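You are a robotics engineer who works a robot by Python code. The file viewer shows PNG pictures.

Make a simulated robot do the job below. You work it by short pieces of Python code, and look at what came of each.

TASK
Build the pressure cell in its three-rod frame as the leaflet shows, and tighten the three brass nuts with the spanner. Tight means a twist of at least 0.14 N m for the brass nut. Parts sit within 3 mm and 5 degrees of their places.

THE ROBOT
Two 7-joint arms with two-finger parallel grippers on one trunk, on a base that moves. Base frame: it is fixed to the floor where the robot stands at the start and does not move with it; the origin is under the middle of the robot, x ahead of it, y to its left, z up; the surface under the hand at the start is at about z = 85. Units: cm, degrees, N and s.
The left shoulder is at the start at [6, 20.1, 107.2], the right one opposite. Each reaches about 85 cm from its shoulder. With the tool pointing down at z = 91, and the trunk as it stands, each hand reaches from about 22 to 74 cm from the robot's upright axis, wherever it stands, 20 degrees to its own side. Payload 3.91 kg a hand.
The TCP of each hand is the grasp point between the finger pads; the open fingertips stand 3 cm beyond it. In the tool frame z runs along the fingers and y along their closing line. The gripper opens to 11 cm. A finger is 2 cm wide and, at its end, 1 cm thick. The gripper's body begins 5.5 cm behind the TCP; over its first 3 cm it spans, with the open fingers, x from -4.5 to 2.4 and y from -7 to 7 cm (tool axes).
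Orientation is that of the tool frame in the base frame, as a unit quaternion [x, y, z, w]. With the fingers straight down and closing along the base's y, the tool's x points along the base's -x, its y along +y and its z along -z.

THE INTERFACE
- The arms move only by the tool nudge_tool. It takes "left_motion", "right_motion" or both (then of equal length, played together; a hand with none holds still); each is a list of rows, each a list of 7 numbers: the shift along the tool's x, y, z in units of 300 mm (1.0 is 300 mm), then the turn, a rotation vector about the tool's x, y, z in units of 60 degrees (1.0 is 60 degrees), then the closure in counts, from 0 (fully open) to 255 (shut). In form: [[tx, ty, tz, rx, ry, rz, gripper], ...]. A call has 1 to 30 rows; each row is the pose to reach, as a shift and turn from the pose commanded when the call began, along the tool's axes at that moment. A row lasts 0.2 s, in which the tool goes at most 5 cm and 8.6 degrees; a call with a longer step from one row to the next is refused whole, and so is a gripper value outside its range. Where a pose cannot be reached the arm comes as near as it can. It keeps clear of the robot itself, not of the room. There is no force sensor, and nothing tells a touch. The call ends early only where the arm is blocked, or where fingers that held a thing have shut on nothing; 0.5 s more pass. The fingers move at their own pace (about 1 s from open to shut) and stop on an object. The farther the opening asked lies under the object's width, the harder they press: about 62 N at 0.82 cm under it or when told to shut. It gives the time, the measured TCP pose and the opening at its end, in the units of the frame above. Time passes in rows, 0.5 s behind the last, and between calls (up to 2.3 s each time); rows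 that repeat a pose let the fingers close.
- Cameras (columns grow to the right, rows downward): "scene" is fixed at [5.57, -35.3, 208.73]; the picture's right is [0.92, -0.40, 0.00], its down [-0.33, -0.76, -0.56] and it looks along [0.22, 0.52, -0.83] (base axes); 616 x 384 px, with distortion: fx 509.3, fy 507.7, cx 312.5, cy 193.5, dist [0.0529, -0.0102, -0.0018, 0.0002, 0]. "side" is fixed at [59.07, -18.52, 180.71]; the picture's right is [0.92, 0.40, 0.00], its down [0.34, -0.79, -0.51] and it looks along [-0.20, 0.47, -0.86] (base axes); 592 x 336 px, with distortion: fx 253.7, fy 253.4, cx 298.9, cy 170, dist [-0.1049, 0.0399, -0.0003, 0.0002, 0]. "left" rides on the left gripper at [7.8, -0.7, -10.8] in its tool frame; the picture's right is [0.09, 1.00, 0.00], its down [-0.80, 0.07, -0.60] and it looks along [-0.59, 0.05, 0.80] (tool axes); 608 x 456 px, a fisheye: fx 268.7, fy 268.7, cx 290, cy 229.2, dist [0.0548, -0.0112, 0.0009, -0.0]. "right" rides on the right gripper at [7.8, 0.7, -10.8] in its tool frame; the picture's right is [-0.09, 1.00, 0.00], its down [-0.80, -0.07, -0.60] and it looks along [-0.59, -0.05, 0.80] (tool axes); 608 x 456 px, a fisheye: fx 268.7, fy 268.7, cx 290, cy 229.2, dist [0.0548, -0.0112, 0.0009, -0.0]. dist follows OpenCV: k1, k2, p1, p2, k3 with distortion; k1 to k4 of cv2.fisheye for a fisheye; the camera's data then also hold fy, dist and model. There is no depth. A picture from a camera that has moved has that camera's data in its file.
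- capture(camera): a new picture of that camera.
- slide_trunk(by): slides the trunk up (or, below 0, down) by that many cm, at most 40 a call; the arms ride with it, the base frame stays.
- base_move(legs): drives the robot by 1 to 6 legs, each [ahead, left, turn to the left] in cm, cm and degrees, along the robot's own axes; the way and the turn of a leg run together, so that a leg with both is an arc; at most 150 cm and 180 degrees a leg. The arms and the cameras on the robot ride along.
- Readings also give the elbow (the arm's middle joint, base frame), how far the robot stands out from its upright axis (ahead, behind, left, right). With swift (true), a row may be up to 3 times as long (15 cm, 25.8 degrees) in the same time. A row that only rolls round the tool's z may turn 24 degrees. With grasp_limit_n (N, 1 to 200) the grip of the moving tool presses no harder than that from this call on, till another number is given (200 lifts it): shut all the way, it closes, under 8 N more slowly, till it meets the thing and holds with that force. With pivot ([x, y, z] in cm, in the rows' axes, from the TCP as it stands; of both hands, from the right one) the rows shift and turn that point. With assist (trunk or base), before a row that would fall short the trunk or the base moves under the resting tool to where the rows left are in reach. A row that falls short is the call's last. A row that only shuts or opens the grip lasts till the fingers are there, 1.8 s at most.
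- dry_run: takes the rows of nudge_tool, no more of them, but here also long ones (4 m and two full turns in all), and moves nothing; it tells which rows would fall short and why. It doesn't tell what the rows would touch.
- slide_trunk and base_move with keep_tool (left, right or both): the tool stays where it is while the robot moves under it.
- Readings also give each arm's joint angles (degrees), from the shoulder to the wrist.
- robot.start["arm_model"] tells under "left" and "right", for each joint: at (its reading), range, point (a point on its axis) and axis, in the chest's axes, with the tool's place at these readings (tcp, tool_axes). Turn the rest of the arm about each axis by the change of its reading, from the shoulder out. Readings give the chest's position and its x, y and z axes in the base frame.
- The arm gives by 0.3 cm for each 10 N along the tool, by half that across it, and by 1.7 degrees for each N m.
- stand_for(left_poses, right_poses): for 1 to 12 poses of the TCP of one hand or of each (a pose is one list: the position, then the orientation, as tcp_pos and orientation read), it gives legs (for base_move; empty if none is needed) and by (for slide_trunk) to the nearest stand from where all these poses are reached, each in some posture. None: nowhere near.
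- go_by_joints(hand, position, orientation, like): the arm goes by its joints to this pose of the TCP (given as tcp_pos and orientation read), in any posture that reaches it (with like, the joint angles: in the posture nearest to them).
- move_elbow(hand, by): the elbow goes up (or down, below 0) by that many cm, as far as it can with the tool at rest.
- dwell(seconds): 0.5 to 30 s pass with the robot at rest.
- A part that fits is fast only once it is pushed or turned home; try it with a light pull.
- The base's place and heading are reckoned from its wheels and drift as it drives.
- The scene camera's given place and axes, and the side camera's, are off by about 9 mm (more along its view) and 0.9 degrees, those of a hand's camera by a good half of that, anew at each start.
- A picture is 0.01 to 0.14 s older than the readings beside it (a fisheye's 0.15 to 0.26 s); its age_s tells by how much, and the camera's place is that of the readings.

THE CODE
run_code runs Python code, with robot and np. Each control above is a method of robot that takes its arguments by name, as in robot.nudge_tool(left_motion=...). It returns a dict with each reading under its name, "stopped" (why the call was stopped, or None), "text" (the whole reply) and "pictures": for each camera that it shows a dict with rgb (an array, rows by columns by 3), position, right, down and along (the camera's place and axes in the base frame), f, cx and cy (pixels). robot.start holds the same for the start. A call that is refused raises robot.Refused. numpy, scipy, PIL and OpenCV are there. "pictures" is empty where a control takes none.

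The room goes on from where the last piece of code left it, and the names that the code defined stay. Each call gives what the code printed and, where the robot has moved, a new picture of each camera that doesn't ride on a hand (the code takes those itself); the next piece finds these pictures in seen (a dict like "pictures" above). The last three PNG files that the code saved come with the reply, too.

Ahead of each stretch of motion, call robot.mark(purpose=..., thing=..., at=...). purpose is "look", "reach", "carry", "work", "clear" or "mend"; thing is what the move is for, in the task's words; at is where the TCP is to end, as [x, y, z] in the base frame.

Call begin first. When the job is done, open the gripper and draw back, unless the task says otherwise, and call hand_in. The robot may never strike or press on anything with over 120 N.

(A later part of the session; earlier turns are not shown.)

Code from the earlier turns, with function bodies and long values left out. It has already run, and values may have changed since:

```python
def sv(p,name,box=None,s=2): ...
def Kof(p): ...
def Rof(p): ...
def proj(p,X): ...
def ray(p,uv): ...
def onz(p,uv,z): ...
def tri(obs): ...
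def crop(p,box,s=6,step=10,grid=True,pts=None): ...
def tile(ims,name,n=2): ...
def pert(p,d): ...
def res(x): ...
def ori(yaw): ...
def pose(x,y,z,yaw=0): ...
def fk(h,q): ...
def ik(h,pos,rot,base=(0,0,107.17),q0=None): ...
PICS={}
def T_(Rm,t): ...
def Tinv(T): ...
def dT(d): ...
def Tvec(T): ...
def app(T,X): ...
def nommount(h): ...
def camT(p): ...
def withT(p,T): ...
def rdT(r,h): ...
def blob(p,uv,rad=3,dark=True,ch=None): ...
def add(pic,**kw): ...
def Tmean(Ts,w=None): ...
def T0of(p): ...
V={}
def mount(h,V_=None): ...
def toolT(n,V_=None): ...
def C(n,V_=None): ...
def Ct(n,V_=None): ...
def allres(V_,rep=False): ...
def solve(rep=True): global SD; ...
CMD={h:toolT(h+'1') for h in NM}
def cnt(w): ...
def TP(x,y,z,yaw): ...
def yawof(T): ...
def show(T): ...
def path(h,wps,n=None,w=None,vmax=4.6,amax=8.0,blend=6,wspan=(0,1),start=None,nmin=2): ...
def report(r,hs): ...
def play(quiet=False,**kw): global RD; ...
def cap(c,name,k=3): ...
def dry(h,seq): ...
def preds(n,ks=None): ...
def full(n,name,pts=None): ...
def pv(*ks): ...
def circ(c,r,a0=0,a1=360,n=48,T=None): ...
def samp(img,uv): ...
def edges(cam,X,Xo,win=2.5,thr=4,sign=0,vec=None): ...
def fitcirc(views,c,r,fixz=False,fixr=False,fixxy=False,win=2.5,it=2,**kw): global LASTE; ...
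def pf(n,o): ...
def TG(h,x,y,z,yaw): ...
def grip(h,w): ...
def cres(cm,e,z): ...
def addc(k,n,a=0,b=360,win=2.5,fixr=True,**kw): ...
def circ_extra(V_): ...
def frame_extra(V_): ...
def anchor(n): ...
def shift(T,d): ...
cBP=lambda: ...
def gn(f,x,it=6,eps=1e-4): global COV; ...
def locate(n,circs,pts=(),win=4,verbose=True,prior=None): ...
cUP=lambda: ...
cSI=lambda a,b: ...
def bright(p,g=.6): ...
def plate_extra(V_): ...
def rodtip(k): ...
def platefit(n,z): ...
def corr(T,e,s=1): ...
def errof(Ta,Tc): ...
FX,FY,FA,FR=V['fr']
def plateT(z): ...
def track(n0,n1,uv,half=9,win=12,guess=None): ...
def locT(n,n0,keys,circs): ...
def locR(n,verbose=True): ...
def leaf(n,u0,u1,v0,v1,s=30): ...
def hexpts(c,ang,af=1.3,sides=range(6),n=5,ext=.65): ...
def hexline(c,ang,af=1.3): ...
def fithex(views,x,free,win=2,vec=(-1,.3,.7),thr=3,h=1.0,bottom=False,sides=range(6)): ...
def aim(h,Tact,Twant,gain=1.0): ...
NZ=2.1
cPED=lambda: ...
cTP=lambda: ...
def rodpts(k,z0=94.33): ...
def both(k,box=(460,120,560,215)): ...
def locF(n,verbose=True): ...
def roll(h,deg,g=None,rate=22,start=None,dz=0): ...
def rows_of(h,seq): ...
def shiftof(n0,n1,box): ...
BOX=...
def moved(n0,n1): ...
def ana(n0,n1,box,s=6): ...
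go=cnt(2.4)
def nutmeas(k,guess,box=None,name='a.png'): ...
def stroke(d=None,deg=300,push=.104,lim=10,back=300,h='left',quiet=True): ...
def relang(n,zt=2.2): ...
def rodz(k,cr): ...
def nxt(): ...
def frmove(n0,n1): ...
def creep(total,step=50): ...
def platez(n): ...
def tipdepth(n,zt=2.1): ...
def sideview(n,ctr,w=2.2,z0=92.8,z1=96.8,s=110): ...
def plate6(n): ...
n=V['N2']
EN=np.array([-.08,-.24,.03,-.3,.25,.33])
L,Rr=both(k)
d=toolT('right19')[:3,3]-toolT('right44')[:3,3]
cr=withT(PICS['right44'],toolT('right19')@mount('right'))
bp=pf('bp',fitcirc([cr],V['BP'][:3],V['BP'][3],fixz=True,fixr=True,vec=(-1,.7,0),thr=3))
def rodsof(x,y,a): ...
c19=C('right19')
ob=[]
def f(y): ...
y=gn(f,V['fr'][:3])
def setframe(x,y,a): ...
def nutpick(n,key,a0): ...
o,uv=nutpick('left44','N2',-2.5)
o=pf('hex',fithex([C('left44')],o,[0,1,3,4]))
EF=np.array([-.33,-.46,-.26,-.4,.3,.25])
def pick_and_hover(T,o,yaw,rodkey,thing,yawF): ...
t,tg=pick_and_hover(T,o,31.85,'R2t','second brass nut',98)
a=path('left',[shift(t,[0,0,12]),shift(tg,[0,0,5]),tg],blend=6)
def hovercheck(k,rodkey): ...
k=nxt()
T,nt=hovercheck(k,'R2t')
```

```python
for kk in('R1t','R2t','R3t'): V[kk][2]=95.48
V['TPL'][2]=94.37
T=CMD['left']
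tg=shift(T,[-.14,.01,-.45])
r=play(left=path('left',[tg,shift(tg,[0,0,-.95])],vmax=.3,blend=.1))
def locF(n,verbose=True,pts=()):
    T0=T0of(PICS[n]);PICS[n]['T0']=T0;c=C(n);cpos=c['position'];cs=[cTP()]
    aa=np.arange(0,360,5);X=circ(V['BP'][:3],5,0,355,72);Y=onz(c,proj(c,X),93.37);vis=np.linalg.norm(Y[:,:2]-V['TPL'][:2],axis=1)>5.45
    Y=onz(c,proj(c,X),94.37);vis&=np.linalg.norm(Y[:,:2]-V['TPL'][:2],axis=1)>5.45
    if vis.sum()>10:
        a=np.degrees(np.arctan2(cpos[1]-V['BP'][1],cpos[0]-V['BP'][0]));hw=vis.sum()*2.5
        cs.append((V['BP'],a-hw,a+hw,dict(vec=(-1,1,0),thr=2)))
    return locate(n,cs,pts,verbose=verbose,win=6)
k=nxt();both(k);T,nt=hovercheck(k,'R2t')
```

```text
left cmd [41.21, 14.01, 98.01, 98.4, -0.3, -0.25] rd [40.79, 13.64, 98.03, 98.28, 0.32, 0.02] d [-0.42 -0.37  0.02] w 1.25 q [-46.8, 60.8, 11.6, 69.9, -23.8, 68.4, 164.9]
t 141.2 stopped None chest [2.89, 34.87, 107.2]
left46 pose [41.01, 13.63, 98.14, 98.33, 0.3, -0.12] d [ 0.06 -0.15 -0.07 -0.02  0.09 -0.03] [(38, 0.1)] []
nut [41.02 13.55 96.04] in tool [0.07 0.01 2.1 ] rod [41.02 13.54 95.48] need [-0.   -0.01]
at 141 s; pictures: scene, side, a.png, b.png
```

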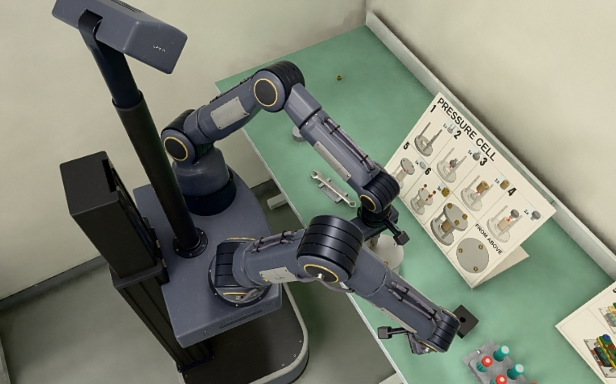

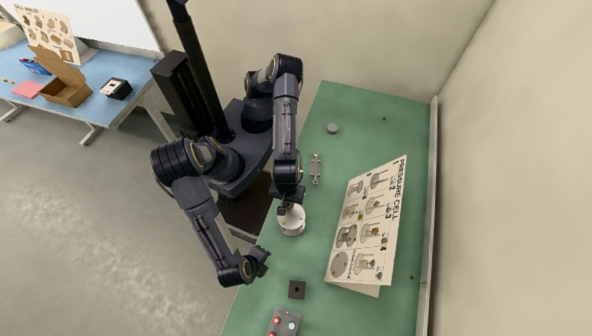

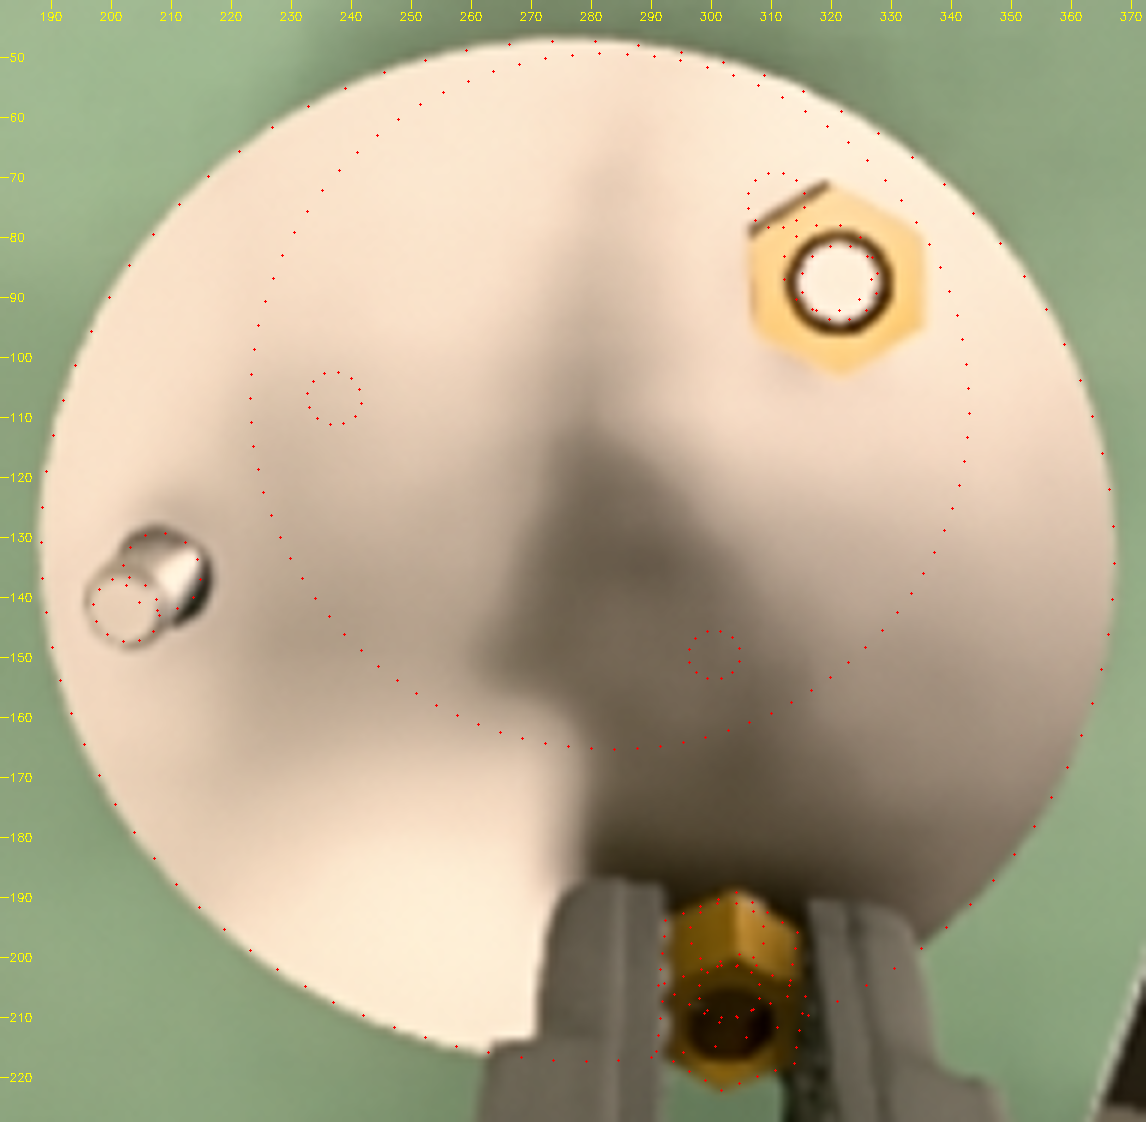

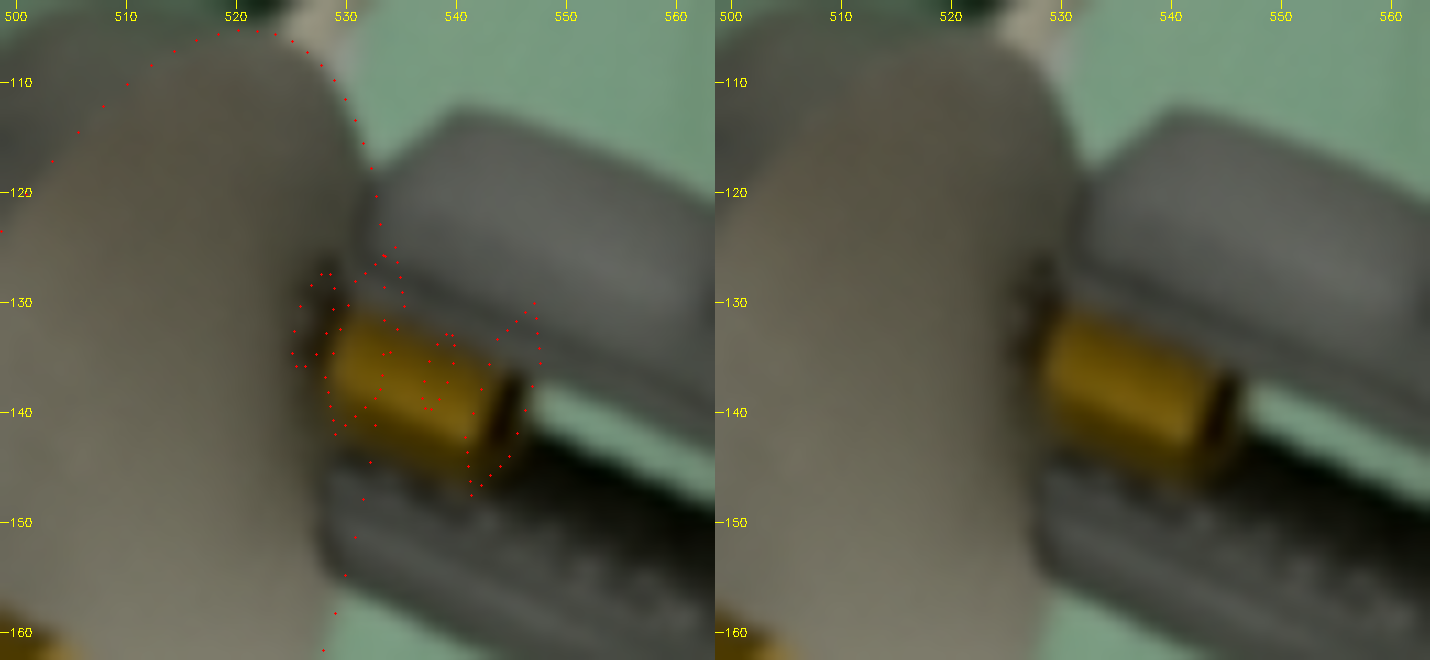

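```python
rod=V['R2t']
robot.mark(purpose='work',thing='second brass nut',at=[rod[0],rod[1],97.7])
t=CMD['left']@dT([.03,0,.1,0,0,0])
r=play(left=[(t,255)]+roll('left',316,255,start=t),grasp_limit_n=10)
r=play(left=[(CMD['left'],go)]+roll('left',-300,go,rate=23.5))
k=nxt();both(k);x,T=nutmeas(k,[*rod[:2],95.95]);S2=[44,46,k]
tile([sideview('right%d'%j,V['R2t']) for j in S2],'b.png',7)
```

```text
left cmd [41.21, 13.98, 97.91, 142.4, -0.3, -0.25] rd [40.68, 13.6, 97.97, 142.44, 0.25, -0.33] d [-0.53 -0.38  0.06] w 1.25 q [-24.0, 76.2, 61.0, 70.8, -67.4, 87.9, -130.6]
t 145.2 stopped None chest [2.92, 34.83, 107.2]
left cmd [41.21, 13.98, 97.91, 82.4, -0.3, -0.25] rd [40.81, 13.72, 97.74, 82.13, 0.0, 0.0] d [-0.4  -0.26 -0.17] w 2.44 q [-44.5, 61.5, 15.6, 70.2, -27.2, 68.9, 150.7]
t 149.4 stopped None chest [2.91, 34.84, 107.18]
pose [40.87, 13.55, 97.77, 82.24, 0.07, -0.12] nut [ 40.94  13.51  95.98 172.79   1.33] stereo [40.96 13.5  95.98] [[-0.3, -0.2], [0.1, -0.2]] tool [ 0.03 -0.08  1.79] rel ang 0.5 tip depth 0.43 ur (544.13, 138.23)
at 150 s; pictures: scene, side, a.png, b.png
```

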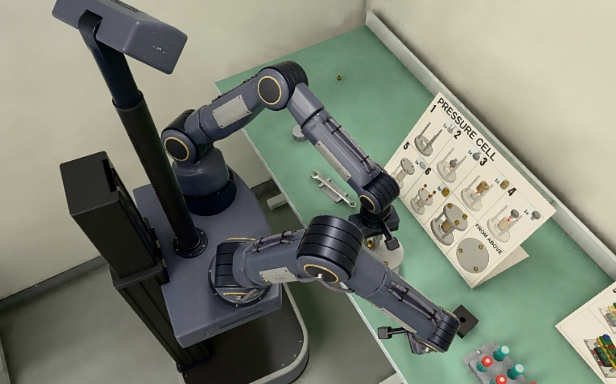

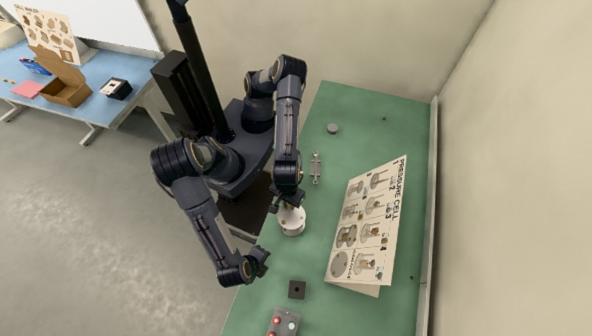

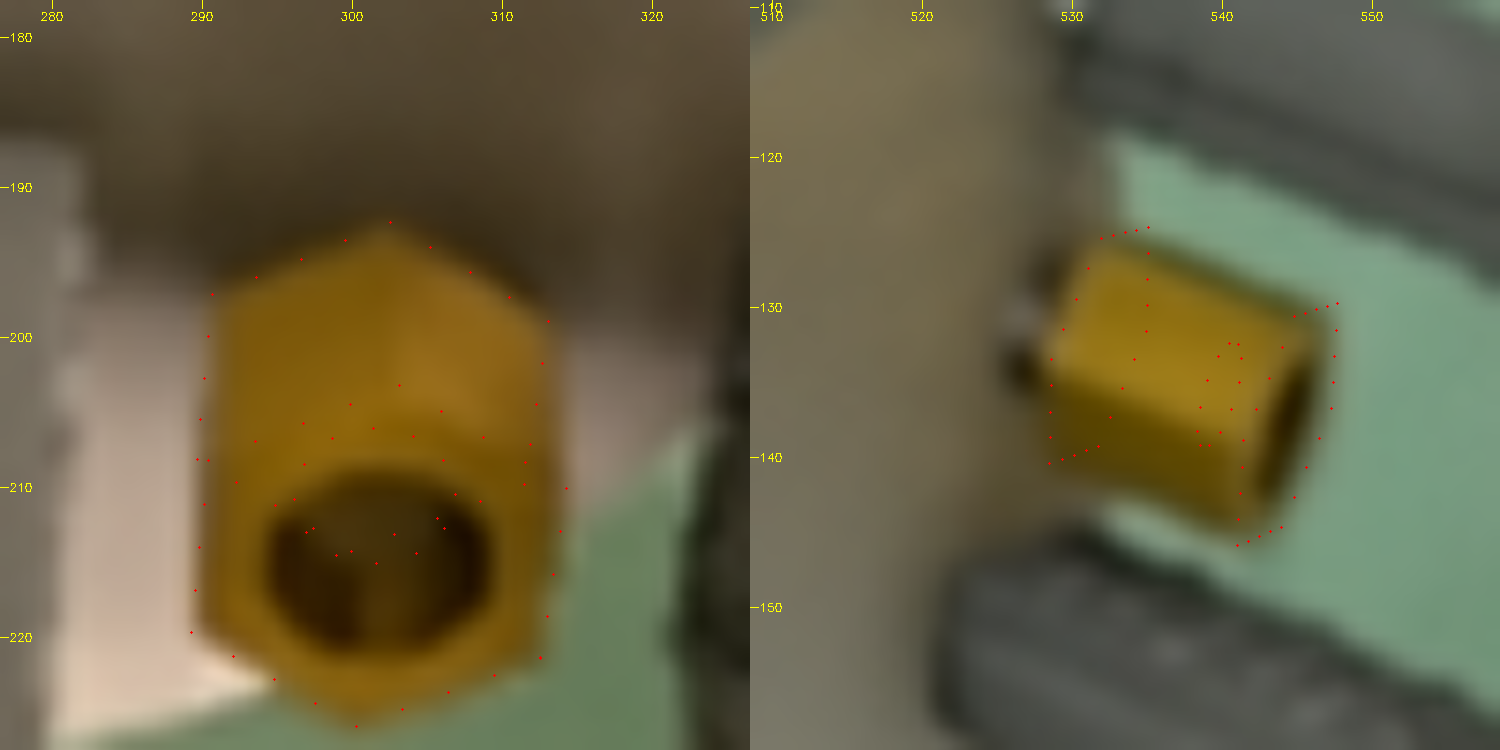

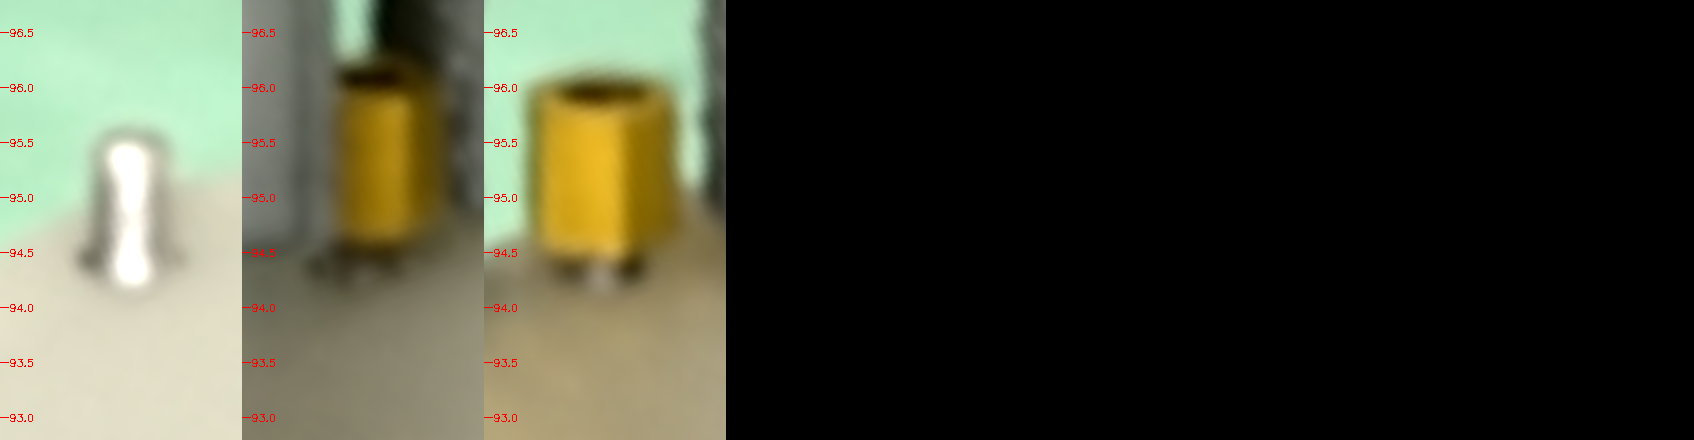

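```python
stroke([0,-.03,-.3,0,0,0],lim=6)
stroke(lim=6)
stroke(lim=6,back=240)
k=nxt();both(k);x,T=nutmeas(k,[*rod[:2],95.66]);S2.append(k)
tile([sideview('right%d'%j,V['R2t']) for j in S2],'b.png',7);print(plate6('right%d'%k))
tile([crop(PICS['right%d'%k],(380,75,570,230),5)],'c.png',1)
```

```text
held width 1.29 q [-24.1, 76.8, 61.6, 69.9, -67.8, 88.9, -131.2]
held width 1.26 q [-24.1, 76.6, 61.2, 70.4, -67.7, 88.3, -131.2]
held width 1.27 q [-23.7, 76.9, 61.5, 70.8, -68.2, 88.2, -130.8]
pose [40.85, 13.71, 97.72, 22.22, 0.4, -0.23] nut [ 40.69  13.46  96.11 111.5    1.33] stereo [40.59 13.47 96.11] [[1.2, -1.8], [0.2, 1.5]] tool [ 0.25 -0.16  1.61] rel ang -0.7 tip depth -0.31 ur (546.68, 131.84)
[ 0.026 -0.051  0.094  0.052  0.006 -0.033  0.061 -0.019]
at 171 s; pictures: scene, side, a.png, b.png, c.png
```

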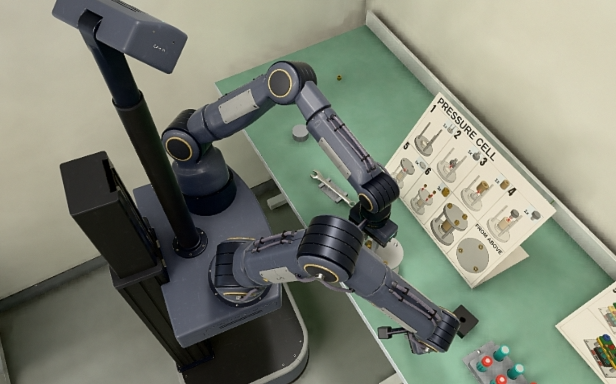

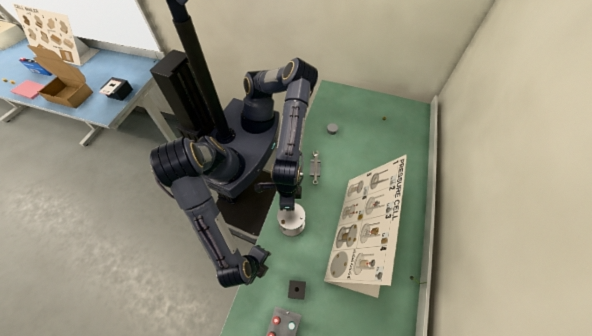

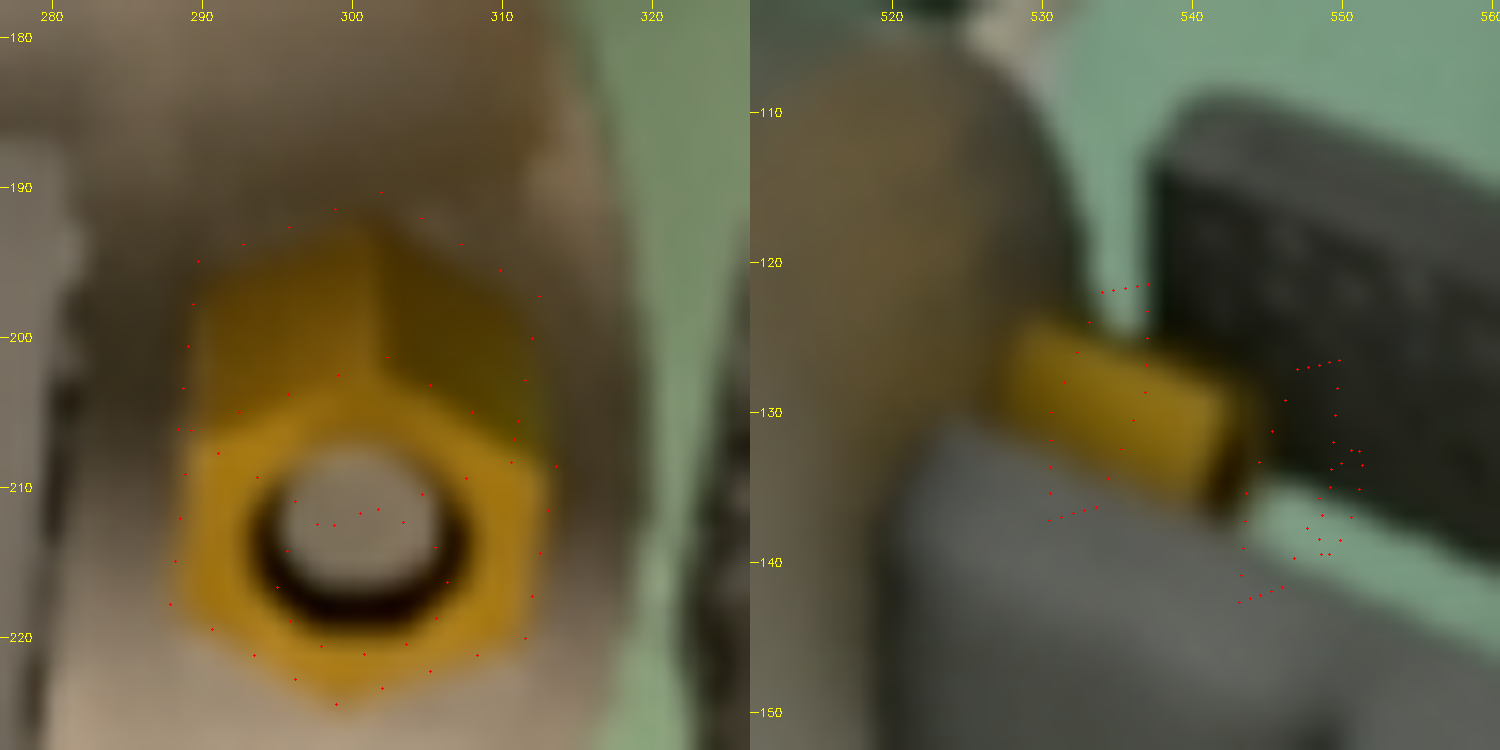

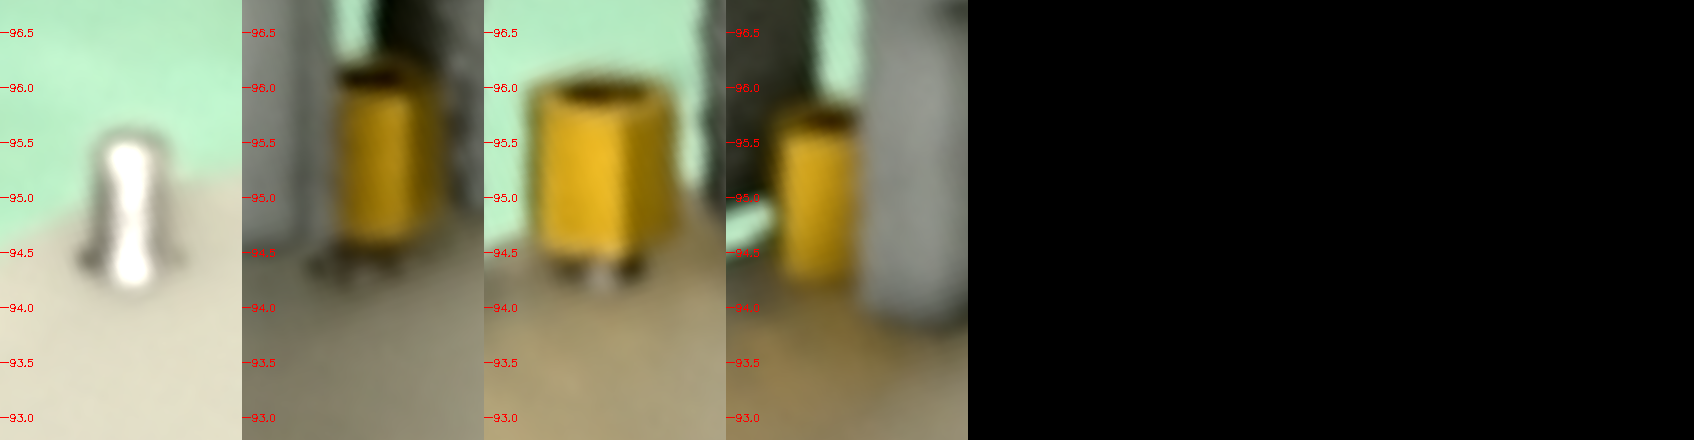

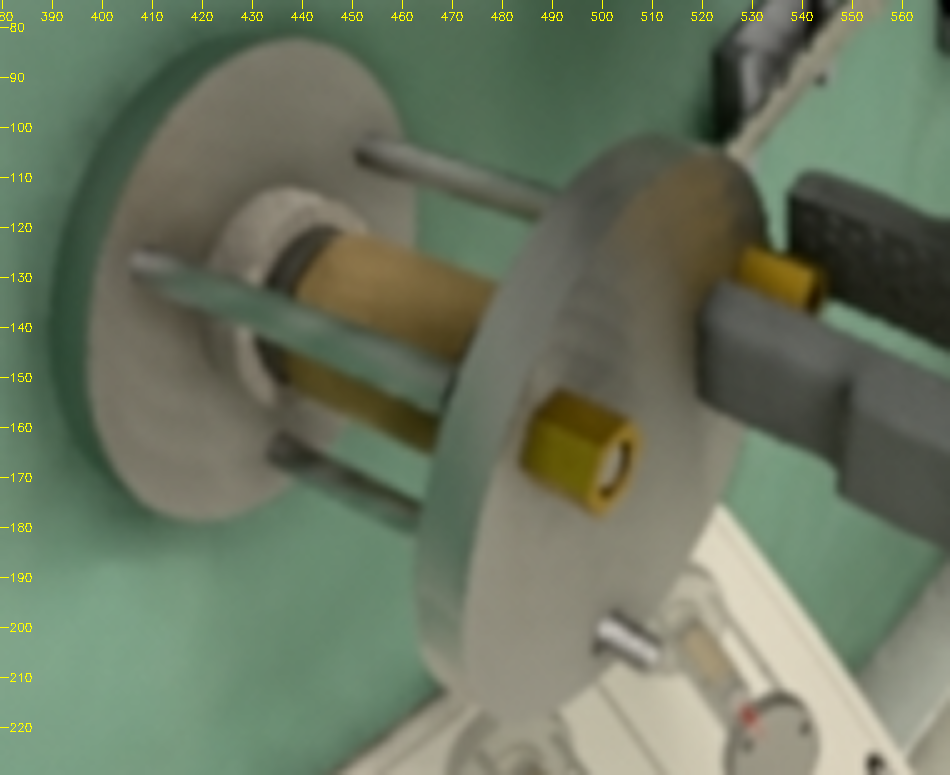

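```python
w=stroke([0,-.06,-.06,0,0,0],deg=180,push=.06,lim=3,back=0)
k=nxt();both(k);print(k,plate6('right%d'%k),frmove('right%d'%(k-1),'right%d'%k))
tile([crop(PICS['left%d'%k],(255,150,355,245),8,10),crop(PICS['right%d'%k],(380,75,570,230),5)],'c.png',2)
robot.mark(purpose='clear',thing='second brass nut',at=[41,13.5,103])
T=CMD['left']
play(left=[(T,cnt(3.0))],grasp_limit_n=20,quiet=True)
n=V['N3'];print(yawof(T))
robot.mark(purpose='reach',thing='third brass nut',at=[n[0],n[1],88.0])
EN3=np.array([-.15,-.2,0,-.3,.25,.2])
t=corr(TP(n[0],n[1],90.3,17),EN3,-1)
T1=shift(T,[0,0,5]);mid=TP(48,45,102,-75)
a=path('left',[T1,mid,shift(t,[0,0,6]),t],blend=5)
dry('left',a);print(len(a),[show(x[0])[:4] for x in a])
```

```text
held width 1.27 q [-25.9, 74.2, 55.9, 69.9, -63.0, 85.5, -72.6]
49 [ 0.042 -0.07   0.14   0.051 -0.063 -0.107  0.109 -0.098] [[0.25, -0.25], [-0.25, 0.5], [-1.0, -0.75]]
-157.60038212426406
every row is in reach
27 [[41.26, 13.92, 99.01, -157.6], [41.35, 14.33, 101.72, -156.51], [41.82, 16.49, 102.82, -150.77], [42.45, 19.41, 102.74, -143.01], [43.09, 22.33, 102.66, -135.25], [43.72, 25.25, 102.57, -127.49], [44.35, 28.17, 102.49, -119.73], [44.98, 31.09, 102.4, -111.97], [45.62, 34.01, 102.32, -104.21], [46.25, 36.93, 102.23, -96.44], [46.88, 39.85, 102.15, -88.68], [47.54, 42.77, 102.05, -80.93], [48.44, 45.66, 101.82, -73.16], [49.66, 48.51, 101.41, -65.4], [51.01, 51.35, 100.93, -57.64], [52.36, 54.18, 100.45, -49.88], [53.7, 57.02, 99.97, -42.12], [55.05, 59.86, 99.49, -34.36], [56.39, 62.7, 99.01, -26.59], [57.74, 65.53, 98.53, -18.83], [59.08, 68.37, 98.05, -11.07], [60.43, 71.21, 97.57, -3.31], [61.78, 74.05, 97.09, 4.45], [63.09, 76.82, 96.53, 12.04], [63.88, 78.47, 94.39, 16.57], [64.0, 78.74, 91.42, 17.3], [64.0, 78.74, 90.3, 17.3]]
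at 176 s; pictures: scene, side, c.png
```

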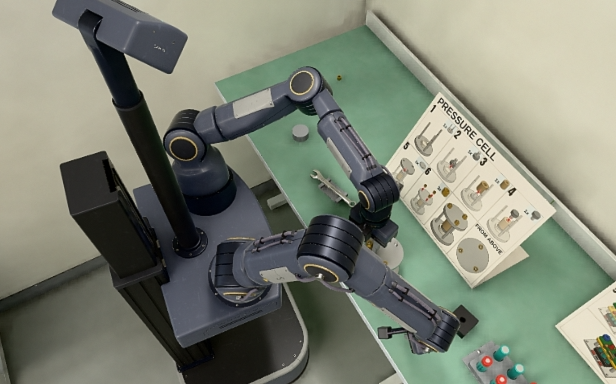

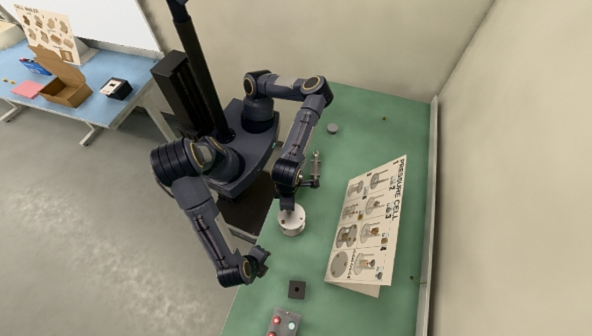

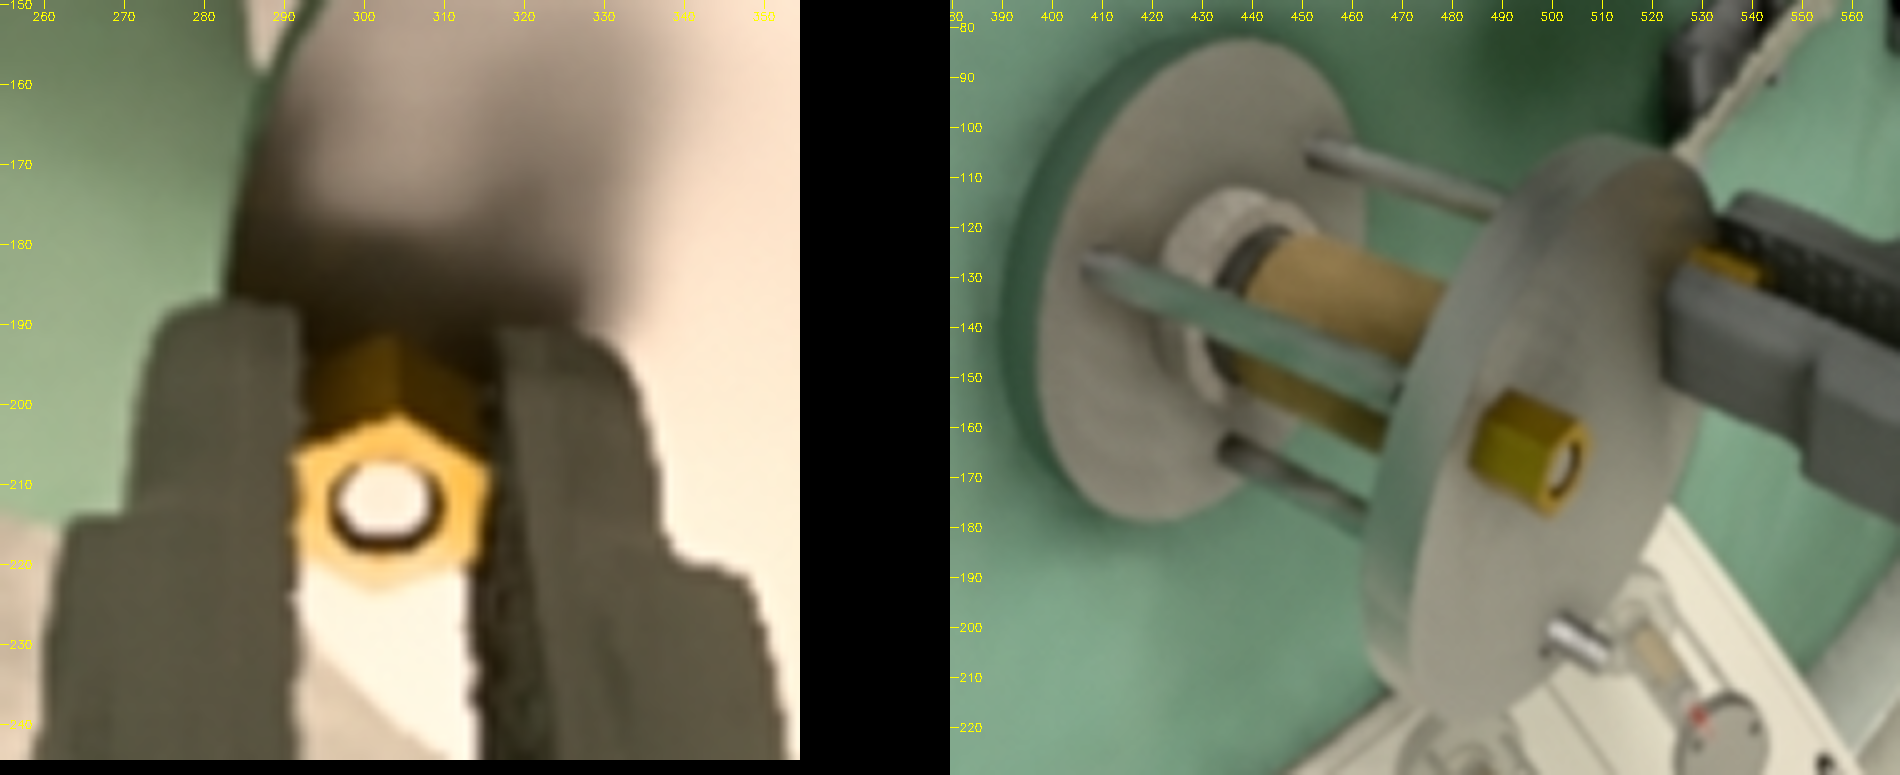

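```python
r=play(left=a)
k=nxt();L,Rr=both(k);print(k);full('left%d'%k,'l.png')
tile([crop(L,(275,165,330,220),12,5),crop(Rr,(380,75,560,230),5)],'a.png',2)
print(plate6('right%d'%k))
print('bg',shiftof('right19','right%d'%k,BOX['leaf5']),shiftof('right19','right%d'%k,BOX['leaf6']),shiftof('right19','right%d'%k,BOX['rest']))
```

```text
left cmd [64.0, 78.74, 90.3, 17.3, -0.25, -0.2] rd [64.14, 78.58, 90.3, 16.91, 0.39, -0.29] d [ 0.14 -0.16  0.  ] w 3.05 q [31.7, 59.2, 29.6, 45.9, -45.6, 76.3, 10.7]
t 182.7 stopped None chest [3.05, 35.09, 107.13]
50
[ 0.049  0.01   0.058  0.017 -0.028 -0.048 -0.011 -0.027]
bg (array([-0.01,  0.03]), 0.996) (array([-0.05, -0.03]), 0.994) (array([0.05, 0.07]), 0.991)
at 183 s; pictures: scene, side, l.png, a.png
```

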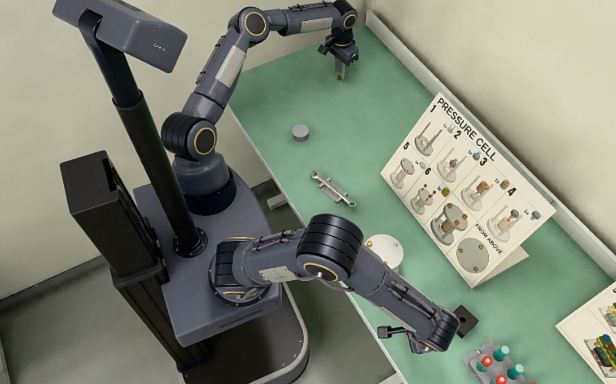

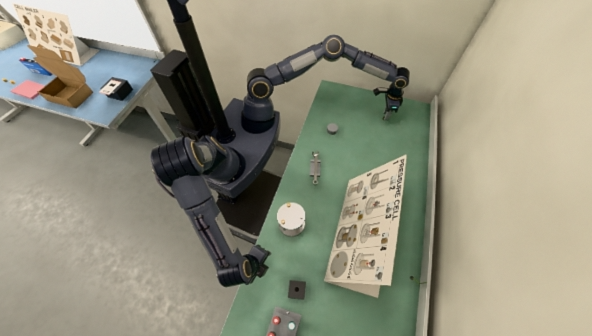

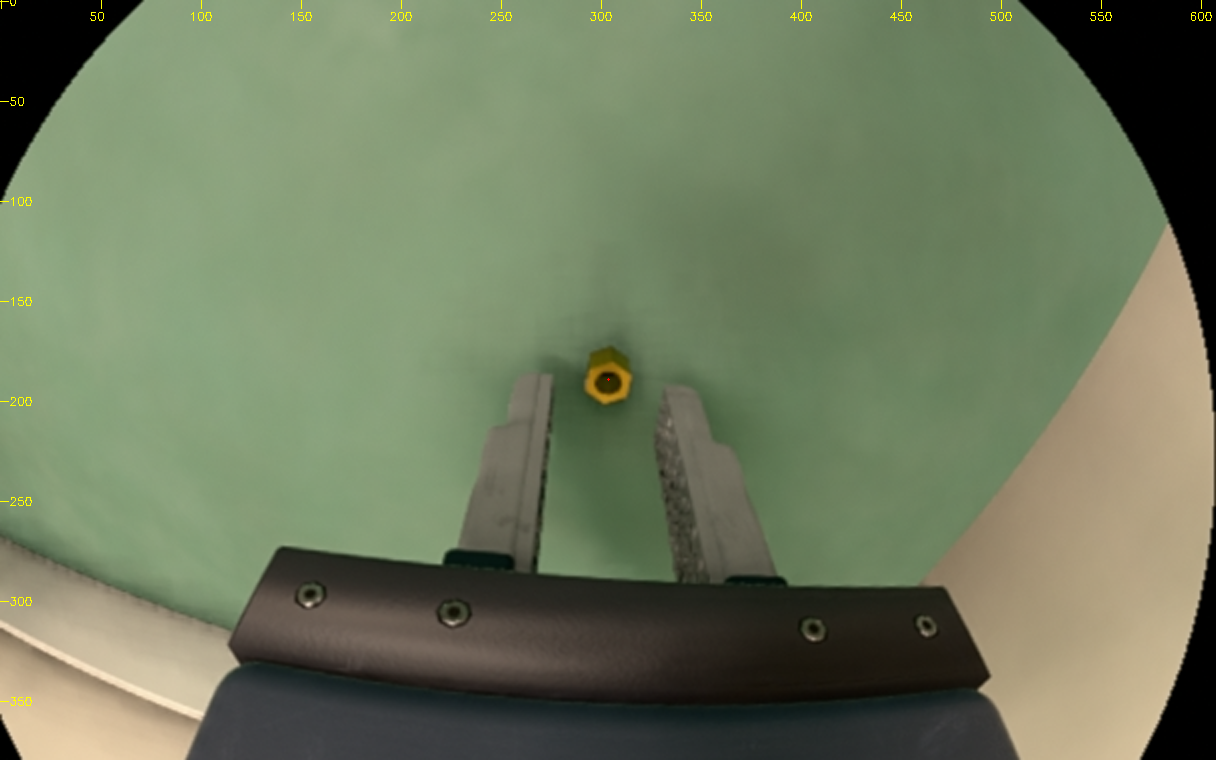

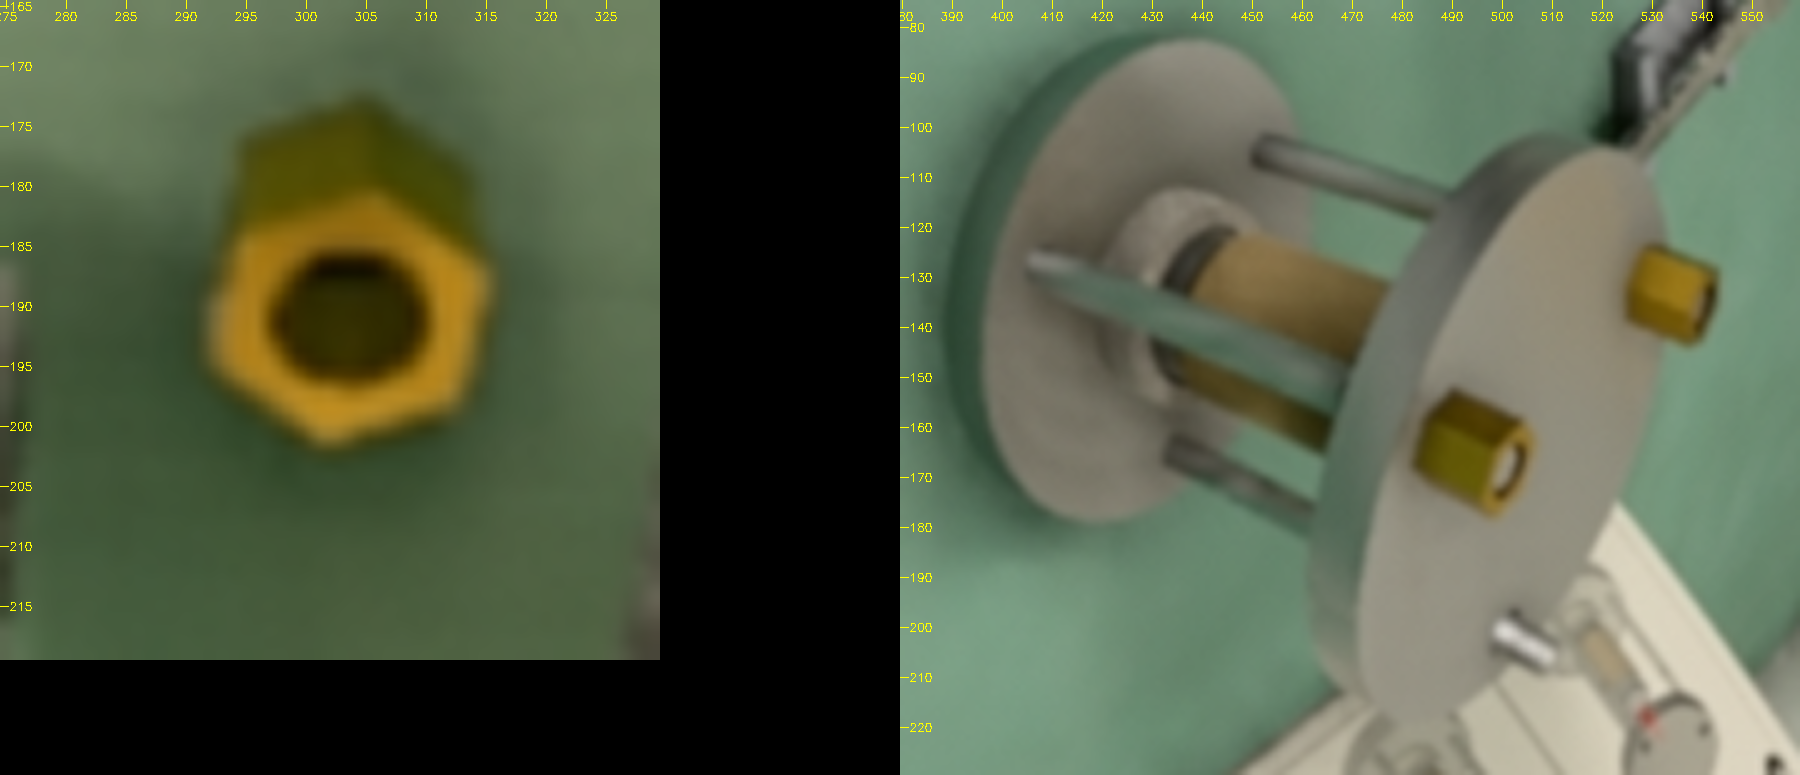

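```python
cr=withT(PICS['right50'],toolT('right19')@mount('right'))
bp=pf('bp',fitcirc([cr],V['BP'][:3],V['BP'][3],fixz=True,fixr=True,vec=(-1,.7,0),thr=3))
ob=[]
for kk,z,hf in (('R1',95.0,14),('R3',94.9,8),('R2',86.3,7),('R3',86.3,7)):
    u=proj(cr,[*V[kk+'t'][:2],z])[0];b=(int(u[0])-hf,int(u[1])-hf,int(u[0])+hf,int(u[1])+hf);s=shiftof('right44','right50',b)[0];ob.append((kk,z,u+s));print(kk,z,s)
y=gn(f,V['fr'][:3]);print(y,f(y).round(1));setframe(*y)
o,uv=nutpick('left50','N3',43)
T=locate('left50',[],[(V['N3'],uv),(V['N3'],uv)])
o=pf('hex',fithex([C('left50')],o,[0,1,3,4],win=4));print(app(Tinv(T),o[:3]))
assert abs(o[3]-43)<10 and abs(o[4]-1.35)<.05
t,tg=pick_and_hover(T,o,o[3]-30,'R3t','third brass nut',96)
a=path('left',[shift(t,[0,0,10]),TP(50,45,103,55),shift(tg,[0,0,5]),tg],blend=6)
dry('left',a)
r=play(left=a)
k=nxt();both(k);T,nt=hovercheck(k,'R3t')
```

```text
bp [43.2   10.641 85.986  5.015] (0.07, 39)
R1 95.0 [ 1.31 -2.16]
R3 94.9 [ 0.95 -1.28]
R2 86.3 [ 1.06 -0.95]
R3 86.3 [ 1.01 -0.81]
[43.21207977 10.65056832  6.77460255] [ 0.   0.  -0.3 -0.1 -0.5 -0.2 -1.  -1.   0.6  0.5]
left50 pose [64.04, 78.53, 90.16, 16.96, 0.26, -0.28] d [ 0.1  -0.    0.06  0.    0.03 -0.  ] [] [[0.0, -0.1], [0.0, -0.1]]
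hex [63.858 78.543 85.915 43.7    1.332] (0.06, 30)
[0.18286484 0.0877106  4.24754925]
left cmd [63.82, 78.75, 88.15, 14.04, -0.51, 0.11] rd [63.95, 78.31, 88.27, 13.9, -0.17, 0.44] d [ 0.13 -0.44  0.12] w 1.24 q [32.1, 60.4, 28.9, 47.4, -46.5, 74.0, 8.6]
t 184.8 stopped None chest [3.05, 35.09, 107.13]
every row is in reach
left cmd [47.31, 11.56, 99.41, 96.4, -0.3, -0.25] rd [46.62, 11.26, 99.37, 96.16, 0.33, -0.14] d [-0.69 -0.3  -0.04] w 1.24 q [-42.1, 70.4, 20.7, 49.8, -32.3, 80.1, 159.3]
t 190.2 stopped None chest [3.07, 34.85, 107.18]
left51 pose [46.71, 11.08, 99.38, 96.2, -0.07, -0.44] d [ 0.12 -0.02 -0.09 -0.42  0.25 -0.03] [(38, 0.17), (48, 0.12)] []
nut [46.72 11.01 97.28] in tool [ 0.06 -0.01  2.1 ] rod [46.98 11.1  95.48] need [0.26 0.09]
at 190 s; pictures: scene, side, a.png, b.png
```

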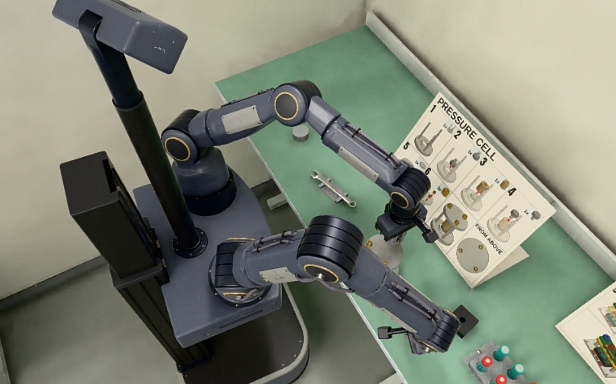

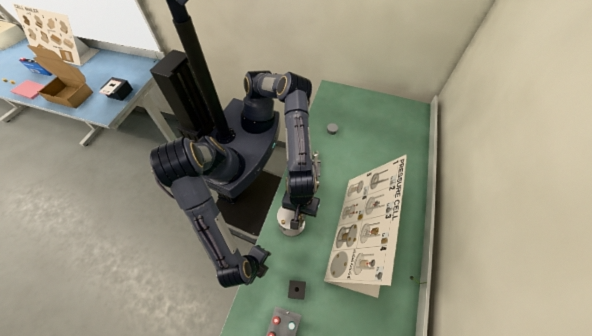

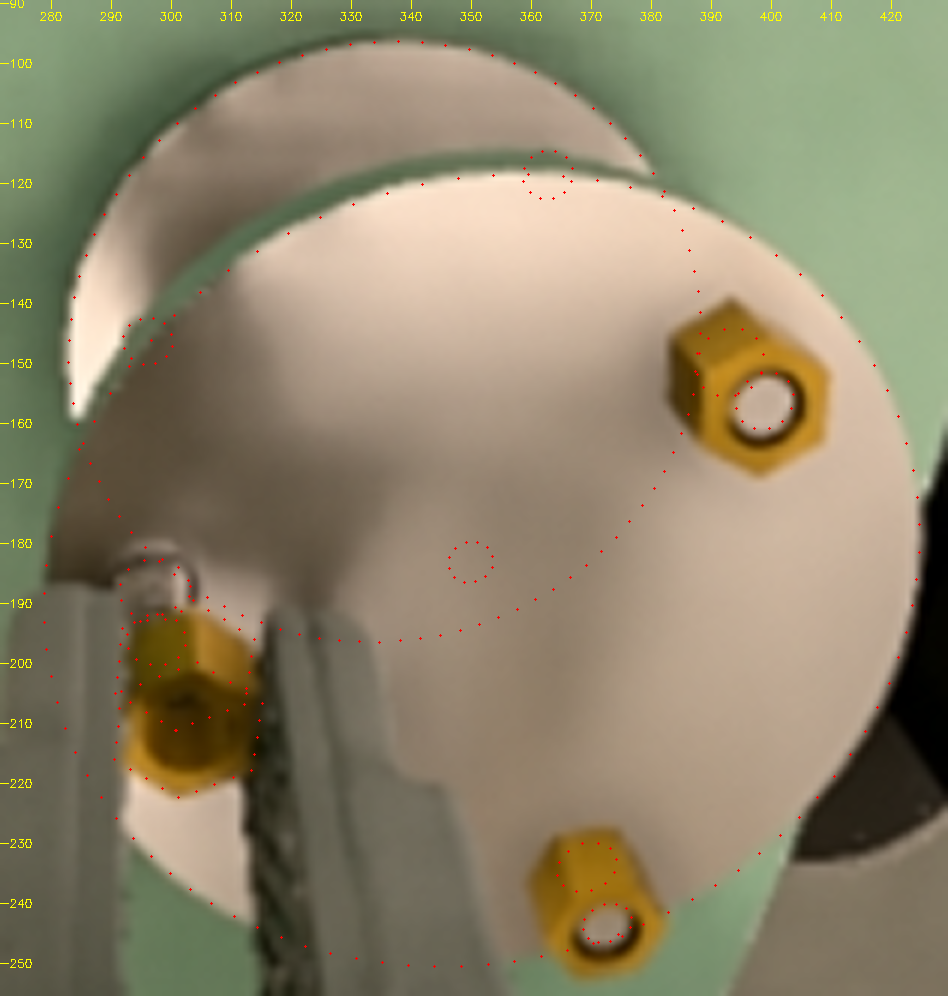

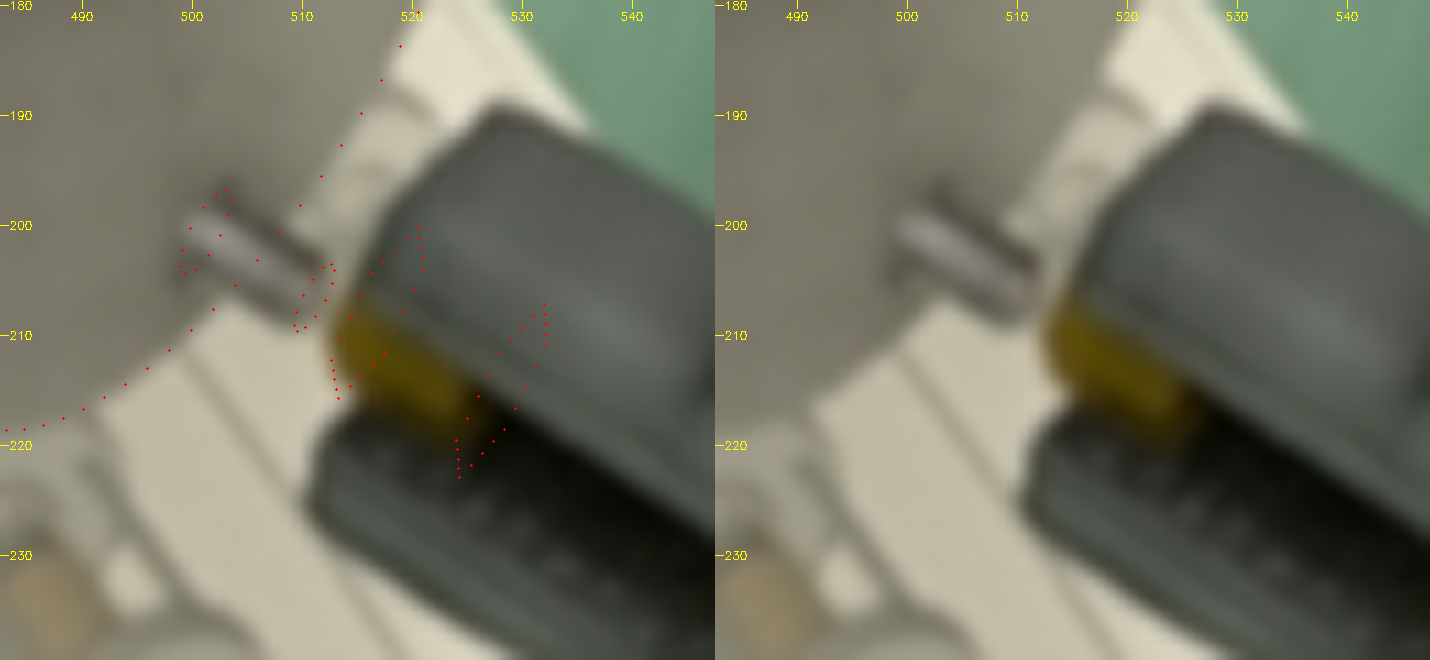

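```python
T=CMD['left']
tg=shift(T,[.22,.02,-.4])
r=play(left=path('left',[tg],vmax=.3))
k=nxt();both(k);T,nt=hovercheck(k,'R3t')
```

```text
left cmd [47.53, 11.58, 99.01, 96.4, -0.3, -0.25] rd [46.93, 11.28, 98.96, 96.16, 0.33, -0.14] d [-0.6  -0.3  -0.05] w 1.24 q [-41.8, 70.9, 20.5, 49.5, -32.3, 79.8, 158.9]
t 191.1 stopped None chest [3.06, 34.85, 107.18]
left52 pose [47.04, 11.24, 99.06, 96.19, 0.01, -0.46] d [ 0.05 -0.15 -0.19 -0.27  0.29 -0.01] [(38, 0.16), (48, 0.09)] []
nut [47.06 11.17 96.96] in tool [ 0.05 -0.01  2.1 ] rod [46.98 11.1  95.48] need [-0.08 -0.08]
at 191 s; pictures: scene, side, a.png, b.png
```

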